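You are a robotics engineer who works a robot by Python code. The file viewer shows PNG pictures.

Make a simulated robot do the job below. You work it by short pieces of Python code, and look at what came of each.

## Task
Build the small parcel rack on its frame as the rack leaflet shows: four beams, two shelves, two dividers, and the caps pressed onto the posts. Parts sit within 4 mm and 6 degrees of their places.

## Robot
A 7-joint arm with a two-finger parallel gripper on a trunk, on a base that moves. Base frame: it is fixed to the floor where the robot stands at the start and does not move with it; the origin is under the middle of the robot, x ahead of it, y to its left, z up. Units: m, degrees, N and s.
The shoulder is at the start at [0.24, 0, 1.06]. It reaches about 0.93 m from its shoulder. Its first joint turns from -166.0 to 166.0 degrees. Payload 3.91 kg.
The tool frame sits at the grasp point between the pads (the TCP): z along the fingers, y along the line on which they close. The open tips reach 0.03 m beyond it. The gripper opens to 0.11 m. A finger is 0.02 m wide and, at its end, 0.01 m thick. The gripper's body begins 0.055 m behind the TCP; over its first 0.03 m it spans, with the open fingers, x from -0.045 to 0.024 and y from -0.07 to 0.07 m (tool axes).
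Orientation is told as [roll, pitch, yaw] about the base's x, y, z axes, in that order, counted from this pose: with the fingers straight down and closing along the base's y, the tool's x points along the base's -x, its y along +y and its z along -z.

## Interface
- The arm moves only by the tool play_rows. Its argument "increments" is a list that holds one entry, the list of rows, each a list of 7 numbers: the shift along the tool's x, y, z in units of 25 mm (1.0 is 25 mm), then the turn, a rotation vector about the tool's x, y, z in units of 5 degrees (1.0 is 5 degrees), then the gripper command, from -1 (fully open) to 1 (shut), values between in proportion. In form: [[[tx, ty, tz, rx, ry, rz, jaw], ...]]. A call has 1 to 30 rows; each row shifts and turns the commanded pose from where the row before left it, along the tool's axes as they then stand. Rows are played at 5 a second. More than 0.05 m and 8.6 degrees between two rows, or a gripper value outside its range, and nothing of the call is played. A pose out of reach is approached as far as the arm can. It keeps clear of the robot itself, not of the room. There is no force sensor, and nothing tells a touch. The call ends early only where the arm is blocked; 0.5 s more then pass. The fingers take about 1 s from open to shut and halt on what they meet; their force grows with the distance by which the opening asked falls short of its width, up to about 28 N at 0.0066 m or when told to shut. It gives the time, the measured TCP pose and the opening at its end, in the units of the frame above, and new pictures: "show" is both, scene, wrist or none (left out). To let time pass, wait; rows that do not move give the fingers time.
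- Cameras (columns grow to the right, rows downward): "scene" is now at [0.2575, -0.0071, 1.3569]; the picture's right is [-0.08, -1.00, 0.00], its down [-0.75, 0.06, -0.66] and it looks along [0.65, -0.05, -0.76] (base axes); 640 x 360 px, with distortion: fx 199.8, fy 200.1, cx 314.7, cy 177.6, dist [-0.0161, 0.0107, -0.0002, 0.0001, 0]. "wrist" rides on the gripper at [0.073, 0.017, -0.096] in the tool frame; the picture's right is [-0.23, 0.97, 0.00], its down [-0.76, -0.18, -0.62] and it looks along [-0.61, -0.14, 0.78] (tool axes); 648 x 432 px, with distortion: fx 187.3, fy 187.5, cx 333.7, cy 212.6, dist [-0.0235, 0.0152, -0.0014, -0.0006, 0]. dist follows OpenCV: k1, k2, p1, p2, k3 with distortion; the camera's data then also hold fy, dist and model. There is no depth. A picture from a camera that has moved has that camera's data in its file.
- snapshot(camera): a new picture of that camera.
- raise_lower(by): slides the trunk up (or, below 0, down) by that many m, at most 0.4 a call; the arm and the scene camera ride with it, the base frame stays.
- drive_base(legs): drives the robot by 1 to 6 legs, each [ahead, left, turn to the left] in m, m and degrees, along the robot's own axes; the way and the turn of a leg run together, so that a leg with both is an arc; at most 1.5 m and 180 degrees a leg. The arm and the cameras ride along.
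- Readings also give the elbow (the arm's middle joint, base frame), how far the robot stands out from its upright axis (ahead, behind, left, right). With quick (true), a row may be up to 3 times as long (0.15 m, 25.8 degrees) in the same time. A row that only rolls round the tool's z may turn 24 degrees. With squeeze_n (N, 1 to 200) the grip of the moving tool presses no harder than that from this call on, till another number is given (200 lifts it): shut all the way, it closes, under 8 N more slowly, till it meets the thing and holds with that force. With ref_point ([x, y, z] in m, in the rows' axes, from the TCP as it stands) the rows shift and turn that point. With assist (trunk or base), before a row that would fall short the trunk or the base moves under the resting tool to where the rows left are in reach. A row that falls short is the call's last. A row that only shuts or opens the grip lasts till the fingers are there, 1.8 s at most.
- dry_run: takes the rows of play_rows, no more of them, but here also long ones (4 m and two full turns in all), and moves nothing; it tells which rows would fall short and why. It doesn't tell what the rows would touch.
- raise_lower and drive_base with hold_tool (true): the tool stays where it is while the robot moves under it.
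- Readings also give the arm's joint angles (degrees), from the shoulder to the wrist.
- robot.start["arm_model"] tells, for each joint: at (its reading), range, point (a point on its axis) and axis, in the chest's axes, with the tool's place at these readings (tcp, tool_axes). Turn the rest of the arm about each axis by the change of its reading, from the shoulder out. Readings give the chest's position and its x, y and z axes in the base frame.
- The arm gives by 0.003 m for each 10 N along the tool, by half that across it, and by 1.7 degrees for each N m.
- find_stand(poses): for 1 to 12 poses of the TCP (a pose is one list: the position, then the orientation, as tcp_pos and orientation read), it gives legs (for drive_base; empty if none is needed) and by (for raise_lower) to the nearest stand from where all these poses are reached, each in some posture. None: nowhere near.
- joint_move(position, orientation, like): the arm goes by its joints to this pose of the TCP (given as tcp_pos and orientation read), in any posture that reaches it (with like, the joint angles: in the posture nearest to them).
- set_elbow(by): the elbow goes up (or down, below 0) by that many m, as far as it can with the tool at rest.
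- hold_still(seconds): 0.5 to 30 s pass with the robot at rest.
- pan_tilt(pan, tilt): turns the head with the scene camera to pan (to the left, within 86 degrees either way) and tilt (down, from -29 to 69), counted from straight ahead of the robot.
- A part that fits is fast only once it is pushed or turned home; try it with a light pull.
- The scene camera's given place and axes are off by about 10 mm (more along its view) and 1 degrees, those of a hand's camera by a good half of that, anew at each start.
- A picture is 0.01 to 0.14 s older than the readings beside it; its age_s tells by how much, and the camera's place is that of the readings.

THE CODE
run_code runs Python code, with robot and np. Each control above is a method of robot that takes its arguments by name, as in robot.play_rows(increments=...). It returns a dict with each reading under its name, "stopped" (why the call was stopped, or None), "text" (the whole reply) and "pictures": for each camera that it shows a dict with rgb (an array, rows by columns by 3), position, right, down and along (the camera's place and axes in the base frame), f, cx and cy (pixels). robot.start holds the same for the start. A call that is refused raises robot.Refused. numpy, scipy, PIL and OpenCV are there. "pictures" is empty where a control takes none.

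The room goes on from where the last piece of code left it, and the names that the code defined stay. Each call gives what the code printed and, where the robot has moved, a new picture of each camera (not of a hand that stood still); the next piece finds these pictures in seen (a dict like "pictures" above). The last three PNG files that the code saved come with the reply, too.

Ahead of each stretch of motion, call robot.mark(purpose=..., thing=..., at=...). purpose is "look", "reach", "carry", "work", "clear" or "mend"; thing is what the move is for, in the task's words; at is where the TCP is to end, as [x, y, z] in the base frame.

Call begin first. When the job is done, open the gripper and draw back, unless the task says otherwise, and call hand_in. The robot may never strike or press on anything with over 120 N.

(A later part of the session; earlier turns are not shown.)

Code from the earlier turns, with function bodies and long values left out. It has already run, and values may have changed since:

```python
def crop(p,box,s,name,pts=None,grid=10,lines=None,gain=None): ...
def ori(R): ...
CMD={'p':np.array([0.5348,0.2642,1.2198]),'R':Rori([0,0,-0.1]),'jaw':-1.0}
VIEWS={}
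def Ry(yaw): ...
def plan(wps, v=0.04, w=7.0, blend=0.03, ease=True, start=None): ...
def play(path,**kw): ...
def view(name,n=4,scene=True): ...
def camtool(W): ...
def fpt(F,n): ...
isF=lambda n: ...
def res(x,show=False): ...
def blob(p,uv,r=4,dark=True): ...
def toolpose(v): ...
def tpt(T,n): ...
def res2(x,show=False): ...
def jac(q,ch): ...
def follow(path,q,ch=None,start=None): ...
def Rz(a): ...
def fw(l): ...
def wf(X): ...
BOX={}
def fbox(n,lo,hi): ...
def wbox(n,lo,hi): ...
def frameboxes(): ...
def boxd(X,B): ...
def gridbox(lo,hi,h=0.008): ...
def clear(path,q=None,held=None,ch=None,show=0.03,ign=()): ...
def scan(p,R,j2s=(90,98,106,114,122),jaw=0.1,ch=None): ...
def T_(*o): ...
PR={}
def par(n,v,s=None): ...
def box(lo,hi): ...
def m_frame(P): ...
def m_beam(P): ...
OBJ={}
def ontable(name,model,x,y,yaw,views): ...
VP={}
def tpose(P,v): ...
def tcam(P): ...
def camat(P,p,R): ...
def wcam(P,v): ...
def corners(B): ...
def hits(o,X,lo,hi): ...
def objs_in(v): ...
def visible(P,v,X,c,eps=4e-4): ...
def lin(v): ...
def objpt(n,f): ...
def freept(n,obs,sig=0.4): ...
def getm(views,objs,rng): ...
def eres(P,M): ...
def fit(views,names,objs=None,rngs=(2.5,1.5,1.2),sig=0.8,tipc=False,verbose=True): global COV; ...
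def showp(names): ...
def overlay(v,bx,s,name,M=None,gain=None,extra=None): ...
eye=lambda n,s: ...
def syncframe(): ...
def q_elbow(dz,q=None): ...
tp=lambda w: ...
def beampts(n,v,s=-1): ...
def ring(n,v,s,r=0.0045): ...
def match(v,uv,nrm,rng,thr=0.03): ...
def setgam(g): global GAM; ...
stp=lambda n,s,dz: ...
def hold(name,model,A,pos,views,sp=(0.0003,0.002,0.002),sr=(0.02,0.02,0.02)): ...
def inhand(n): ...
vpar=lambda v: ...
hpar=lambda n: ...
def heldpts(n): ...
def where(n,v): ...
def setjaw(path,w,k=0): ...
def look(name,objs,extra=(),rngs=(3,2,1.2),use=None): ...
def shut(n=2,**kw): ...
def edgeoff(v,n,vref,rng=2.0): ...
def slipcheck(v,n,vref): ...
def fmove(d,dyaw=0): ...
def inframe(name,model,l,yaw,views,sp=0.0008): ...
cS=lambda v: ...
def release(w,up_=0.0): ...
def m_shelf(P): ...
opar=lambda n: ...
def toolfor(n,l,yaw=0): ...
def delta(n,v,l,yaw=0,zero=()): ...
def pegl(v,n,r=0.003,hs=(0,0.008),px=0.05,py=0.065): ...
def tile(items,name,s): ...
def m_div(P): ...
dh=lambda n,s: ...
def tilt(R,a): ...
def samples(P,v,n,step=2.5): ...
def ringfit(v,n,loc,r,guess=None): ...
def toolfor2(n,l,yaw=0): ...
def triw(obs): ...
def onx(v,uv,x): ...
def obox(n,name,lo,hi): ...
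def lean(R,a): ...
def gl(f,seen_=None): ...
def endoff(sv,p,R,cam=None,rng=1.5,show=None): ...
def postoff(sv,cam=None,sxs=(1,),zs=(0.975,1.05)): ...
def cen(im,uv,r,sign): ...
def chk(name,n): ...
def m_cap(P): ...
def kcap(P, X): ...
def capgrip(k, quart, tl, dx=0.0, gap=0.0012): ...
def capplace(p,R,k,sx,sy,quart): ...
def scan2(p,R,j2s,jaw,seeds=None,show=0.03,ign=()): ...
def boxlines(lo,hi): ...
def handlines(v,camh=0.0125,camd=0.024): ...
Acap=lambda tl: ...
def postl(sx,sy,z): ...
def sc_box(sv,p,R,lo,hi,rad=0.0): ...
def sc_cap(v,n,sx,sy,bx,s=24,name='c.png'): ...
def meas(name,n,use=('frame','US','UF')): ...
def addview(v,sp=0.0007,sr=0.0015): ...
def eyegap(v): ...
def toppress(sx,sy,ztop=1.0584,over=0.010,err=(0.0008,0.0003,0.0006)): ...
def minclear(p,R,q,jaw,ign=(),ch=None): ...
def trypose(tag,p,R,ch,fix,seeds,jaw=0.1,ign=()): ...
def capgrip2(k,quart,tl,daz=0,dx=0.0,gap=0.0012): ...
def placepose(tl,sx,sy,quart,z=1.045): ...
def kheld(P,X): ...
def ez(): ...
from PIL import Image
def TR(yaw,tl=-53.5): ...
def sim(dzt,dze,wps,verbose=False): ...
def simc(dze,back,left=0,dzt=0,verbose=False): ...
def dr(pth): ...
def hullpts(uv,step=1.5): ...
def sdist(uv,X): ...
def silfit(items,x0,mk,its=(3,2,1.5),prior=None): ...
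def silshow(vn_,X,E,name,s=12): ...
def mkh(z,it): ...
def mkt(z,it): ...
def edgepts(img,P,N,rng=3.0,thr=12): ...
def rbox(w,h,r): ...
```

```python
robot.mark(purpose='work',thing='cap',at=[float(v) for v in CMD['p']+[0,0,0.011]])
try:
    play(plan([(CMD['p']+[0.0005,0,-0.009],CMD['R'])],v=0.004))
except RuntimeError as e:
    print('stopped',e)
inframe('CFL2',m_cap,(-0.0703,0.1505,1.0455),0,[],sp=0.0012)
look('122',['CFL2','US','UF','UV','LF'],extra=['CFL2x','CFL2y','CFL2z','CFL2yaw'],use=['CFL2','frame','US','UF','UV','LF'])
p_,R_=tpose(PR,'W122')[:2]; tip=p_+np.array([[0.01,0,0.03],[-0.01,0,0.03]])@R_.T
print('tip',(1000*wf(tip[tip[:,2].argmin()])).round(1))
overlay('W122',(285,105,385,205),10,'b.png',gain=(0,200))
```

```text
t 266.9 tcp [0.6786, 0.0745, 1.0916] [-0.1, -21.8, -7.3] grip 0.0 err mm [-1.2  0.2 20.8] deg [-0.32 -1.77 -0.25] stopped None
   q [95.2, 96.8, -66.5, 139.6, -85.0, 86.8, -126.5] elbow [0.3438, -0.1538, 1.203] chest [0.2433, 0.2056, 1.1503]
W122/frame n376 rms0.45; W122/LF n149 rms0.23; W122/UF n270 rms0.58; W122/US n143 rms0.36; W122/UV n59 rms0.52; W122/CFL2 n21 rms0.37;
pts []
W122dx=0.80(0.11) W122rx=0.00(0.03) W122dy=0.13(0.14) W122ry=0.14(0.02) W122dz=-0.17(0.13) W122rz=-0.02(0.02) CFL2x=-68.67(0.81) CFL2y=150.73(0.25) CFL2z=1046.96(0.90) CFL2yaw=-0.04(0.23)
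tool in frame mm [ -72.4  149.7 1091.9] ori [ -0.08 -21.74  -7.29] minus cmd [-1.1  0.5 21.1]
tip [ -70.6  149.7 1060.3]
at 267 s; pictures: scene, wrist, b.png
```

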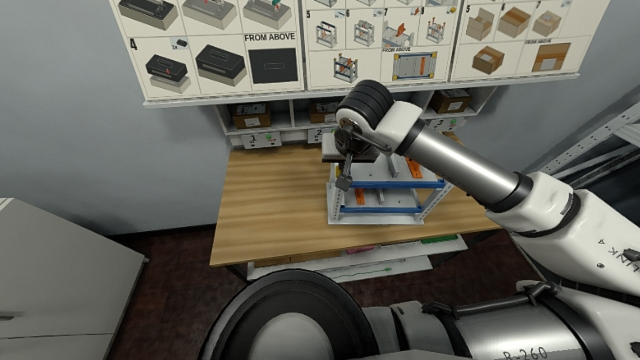

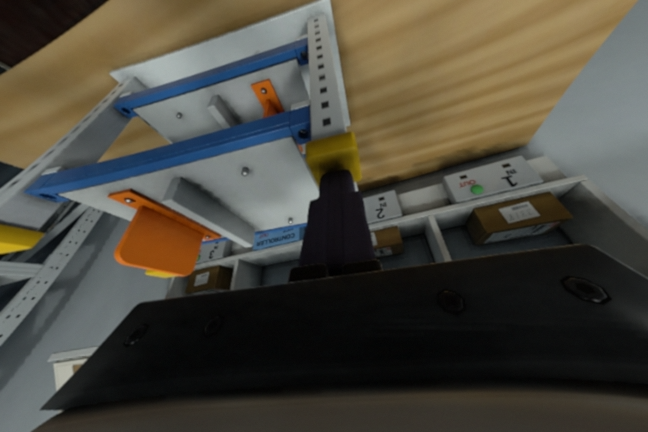

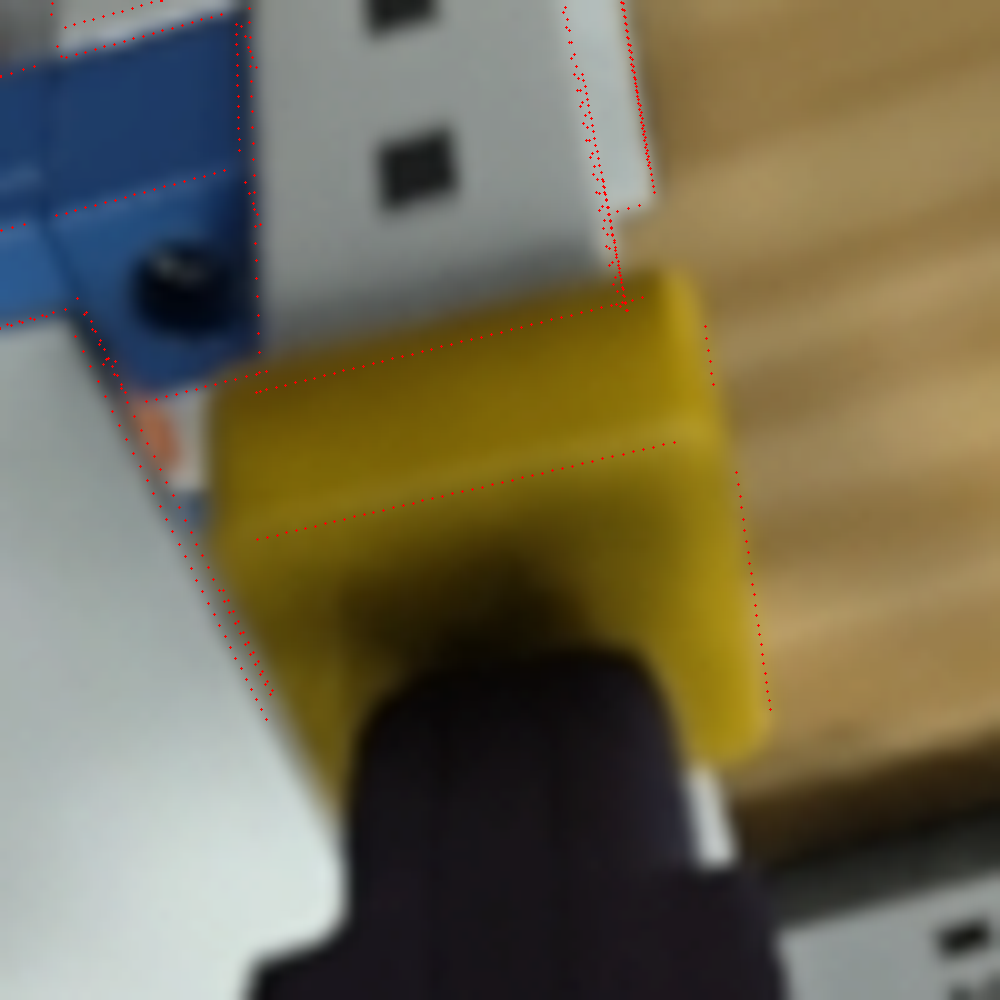

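```python
del OBJ['CFL2']
BOX['capFL']=(fw(postl(-1,1,1.0525)),BOX['capFR'][1],BOX['capFR'][2]) if len(BOX['capFR'])==3 else None
END=np.array([0.60,-0.22,1.25])
pe=plan([(CMD['p']+[0,0,0.05],CMD['R']),(np.array([0.665,0.03,1.19]),tilt(Ry(-12),-18)),(END,tilt(Ry(-35),-12))],v=[0.025,0.04,0.04])
pe=setjaw(pe,0.11,k=3)
for a,b,c in pe: print(a.round(3),np.round(ori(b)),c)
clear(pe,show=0.06); dr(pe)
```

```text
[0.68  0.074 1.084] [  0. -20.  -7.] 1.0
[0.679 0.073 1.108] [  0. -20.  -7.] 1.0
[0.676 0.064 1.135] [  0. -20.  -8.] 1.0
[0.67  0.044 1.168] [  0. -19. -10.] -1.0
[0.661 0.015 1.192] [  0. -18. -12.] -1.0
[ 0.652 -0.02   1.202] [  0. -17. -17.] -1.0
[ 0.642 -0.057  1.211] [  0. -16. -20.] -1.0
[ 0.633 -0.093  1.22 ] [  0. -15. -23.] -1.0
[ 0.623 -0.13   1.228] [  0. -14. -27.] -1.0
[ 0.614 -0.167  1.237] [  0. -13. -30.] -1.0
[ 0.604 -0.203  1.246] [  0. -12. -33.] -1.0
[ 0.6  -0.22  1.25] [  0. -12. -35.] -1.0
12 rows; q end [ 108.  105.  -58.   93.  -77.  109. -154.] elbow [ 0.2645 -0.1307  1.2601] limit margins [55. 19. 79.  8. 79.  6. 18.]
    [('fing', 'capFL', -7, 0), ('fing', 'postFL', -3, 0), ('fing', 'beamUF', 38, 0), ('fing', 'shelfU', 42, 0), ('fing', 'upbrFL', 58, 0)]
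{'stopped': None, 'text': 'every row is in reach', 'every row is in reach': ''}
at 267 s; pictures: scene, wrist
```

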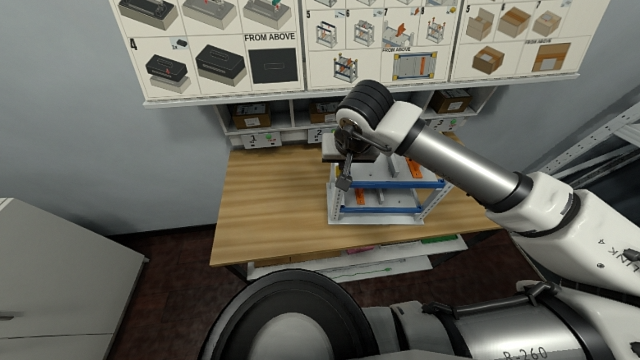

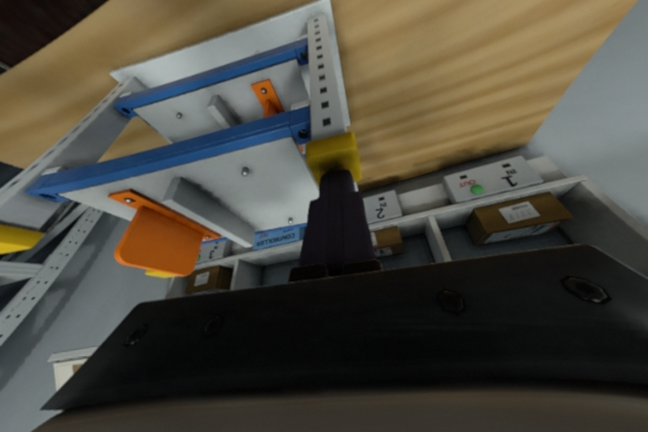

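```python
robot.mark(purpose='clear',thing='cap',at=[float(v) for v in END])
play(pe)
v=view('123'); addview('W123')
crop(VIEWS['S123'],(305,115,485,240),7,'a.png',grid=1000)
Image.fromarray(np.clip(VIEWS['W123']['rgb'],0,255).astype(np.uint8)).resize((1296,864),Image.LANCZOS).save('b.png')
crop(VIEWS['S123'],(300,0,460,90),8,'c.png',grid=1000)
```

```text
t 269.9 tcp [0.5988, -0.2177, 1.2489] [0.3, -12.2, -35.1] grip 0.11 err mm [-1.2  2.3 -1.1] deg [ 0.13 -0.33 -0.04] stopped None
   q [110.1, 106.9, -59.8, 93.8, -74.4, 106.4, -154.0] elbow [0.2554, -0.1244, 1.2701] chest [0.2461, 0.205, 1.1496]
at 270 s; pictures: scene, wrist, a.png, b.png, c.png
```

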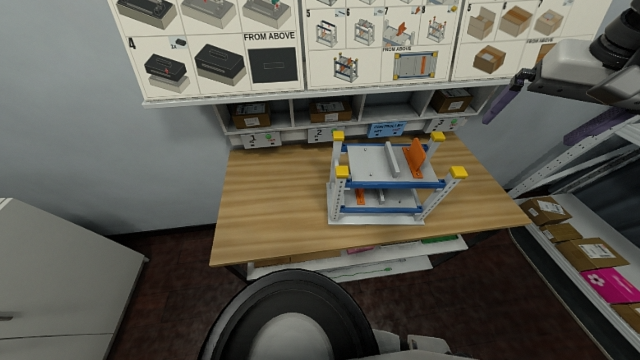

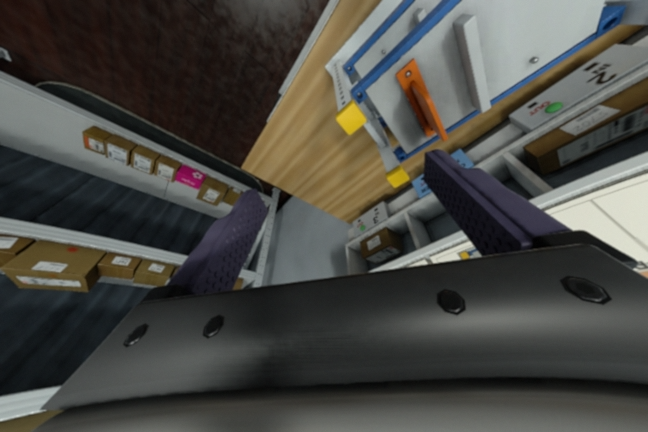

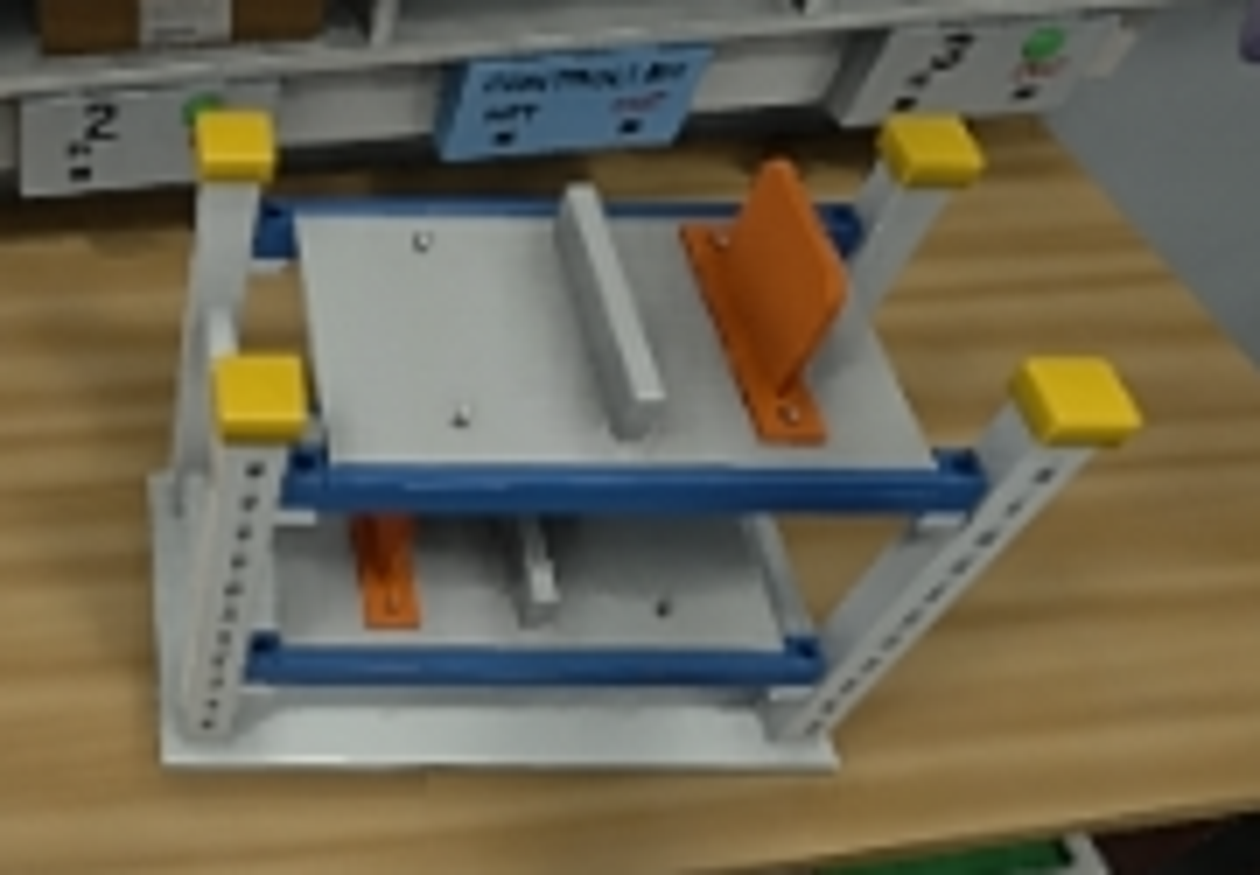

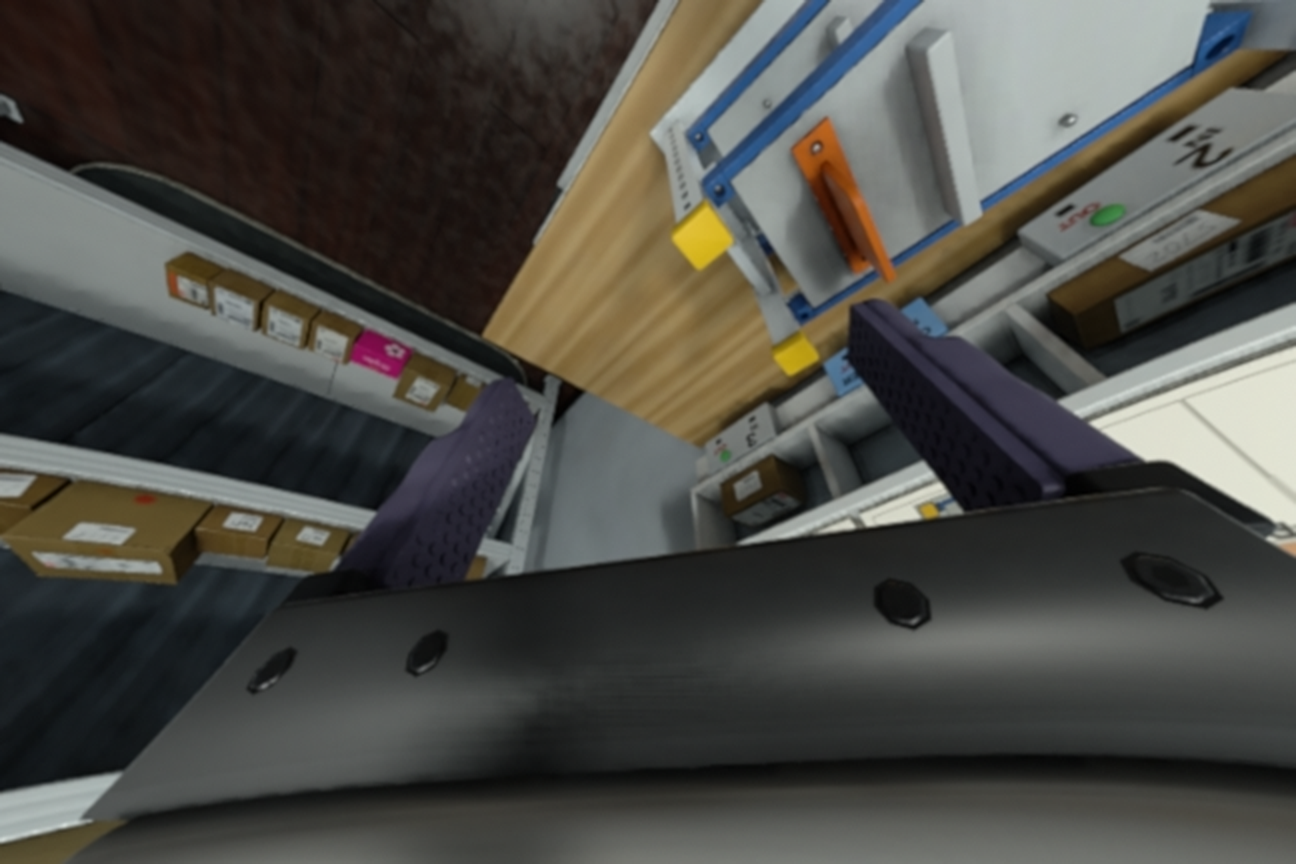

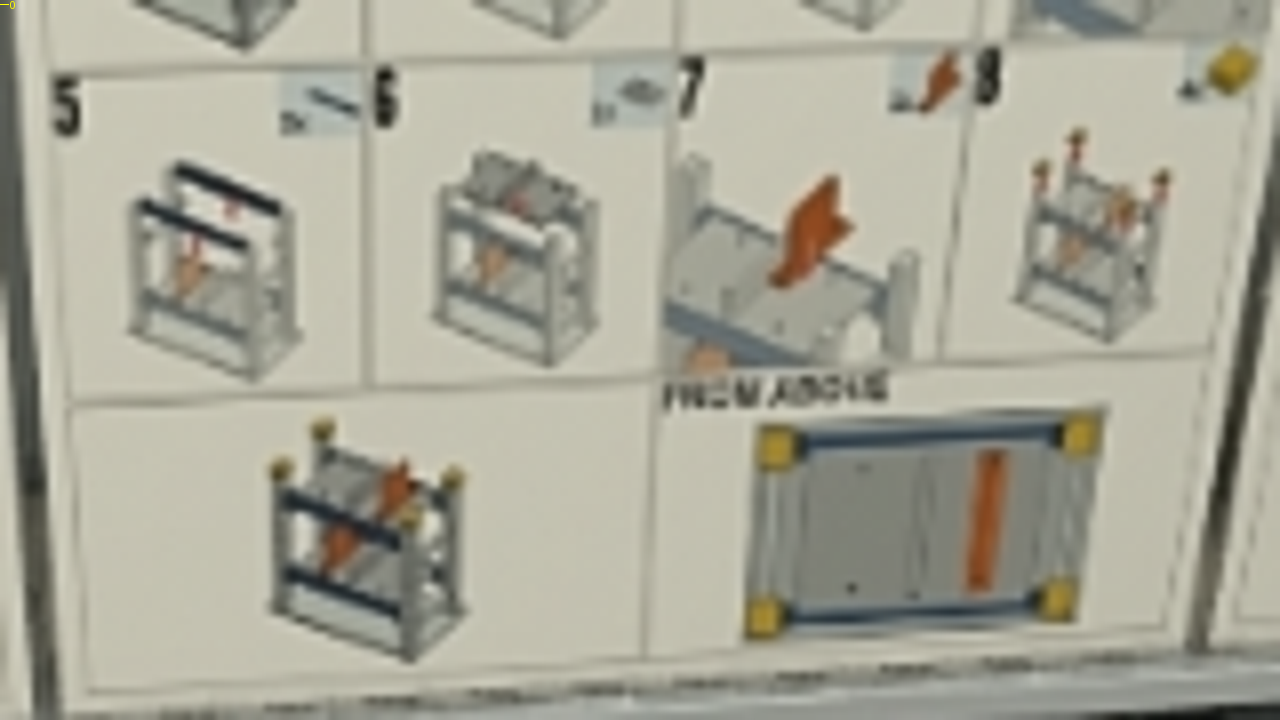

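Request:
hand_in()

```text
Handed in.
```

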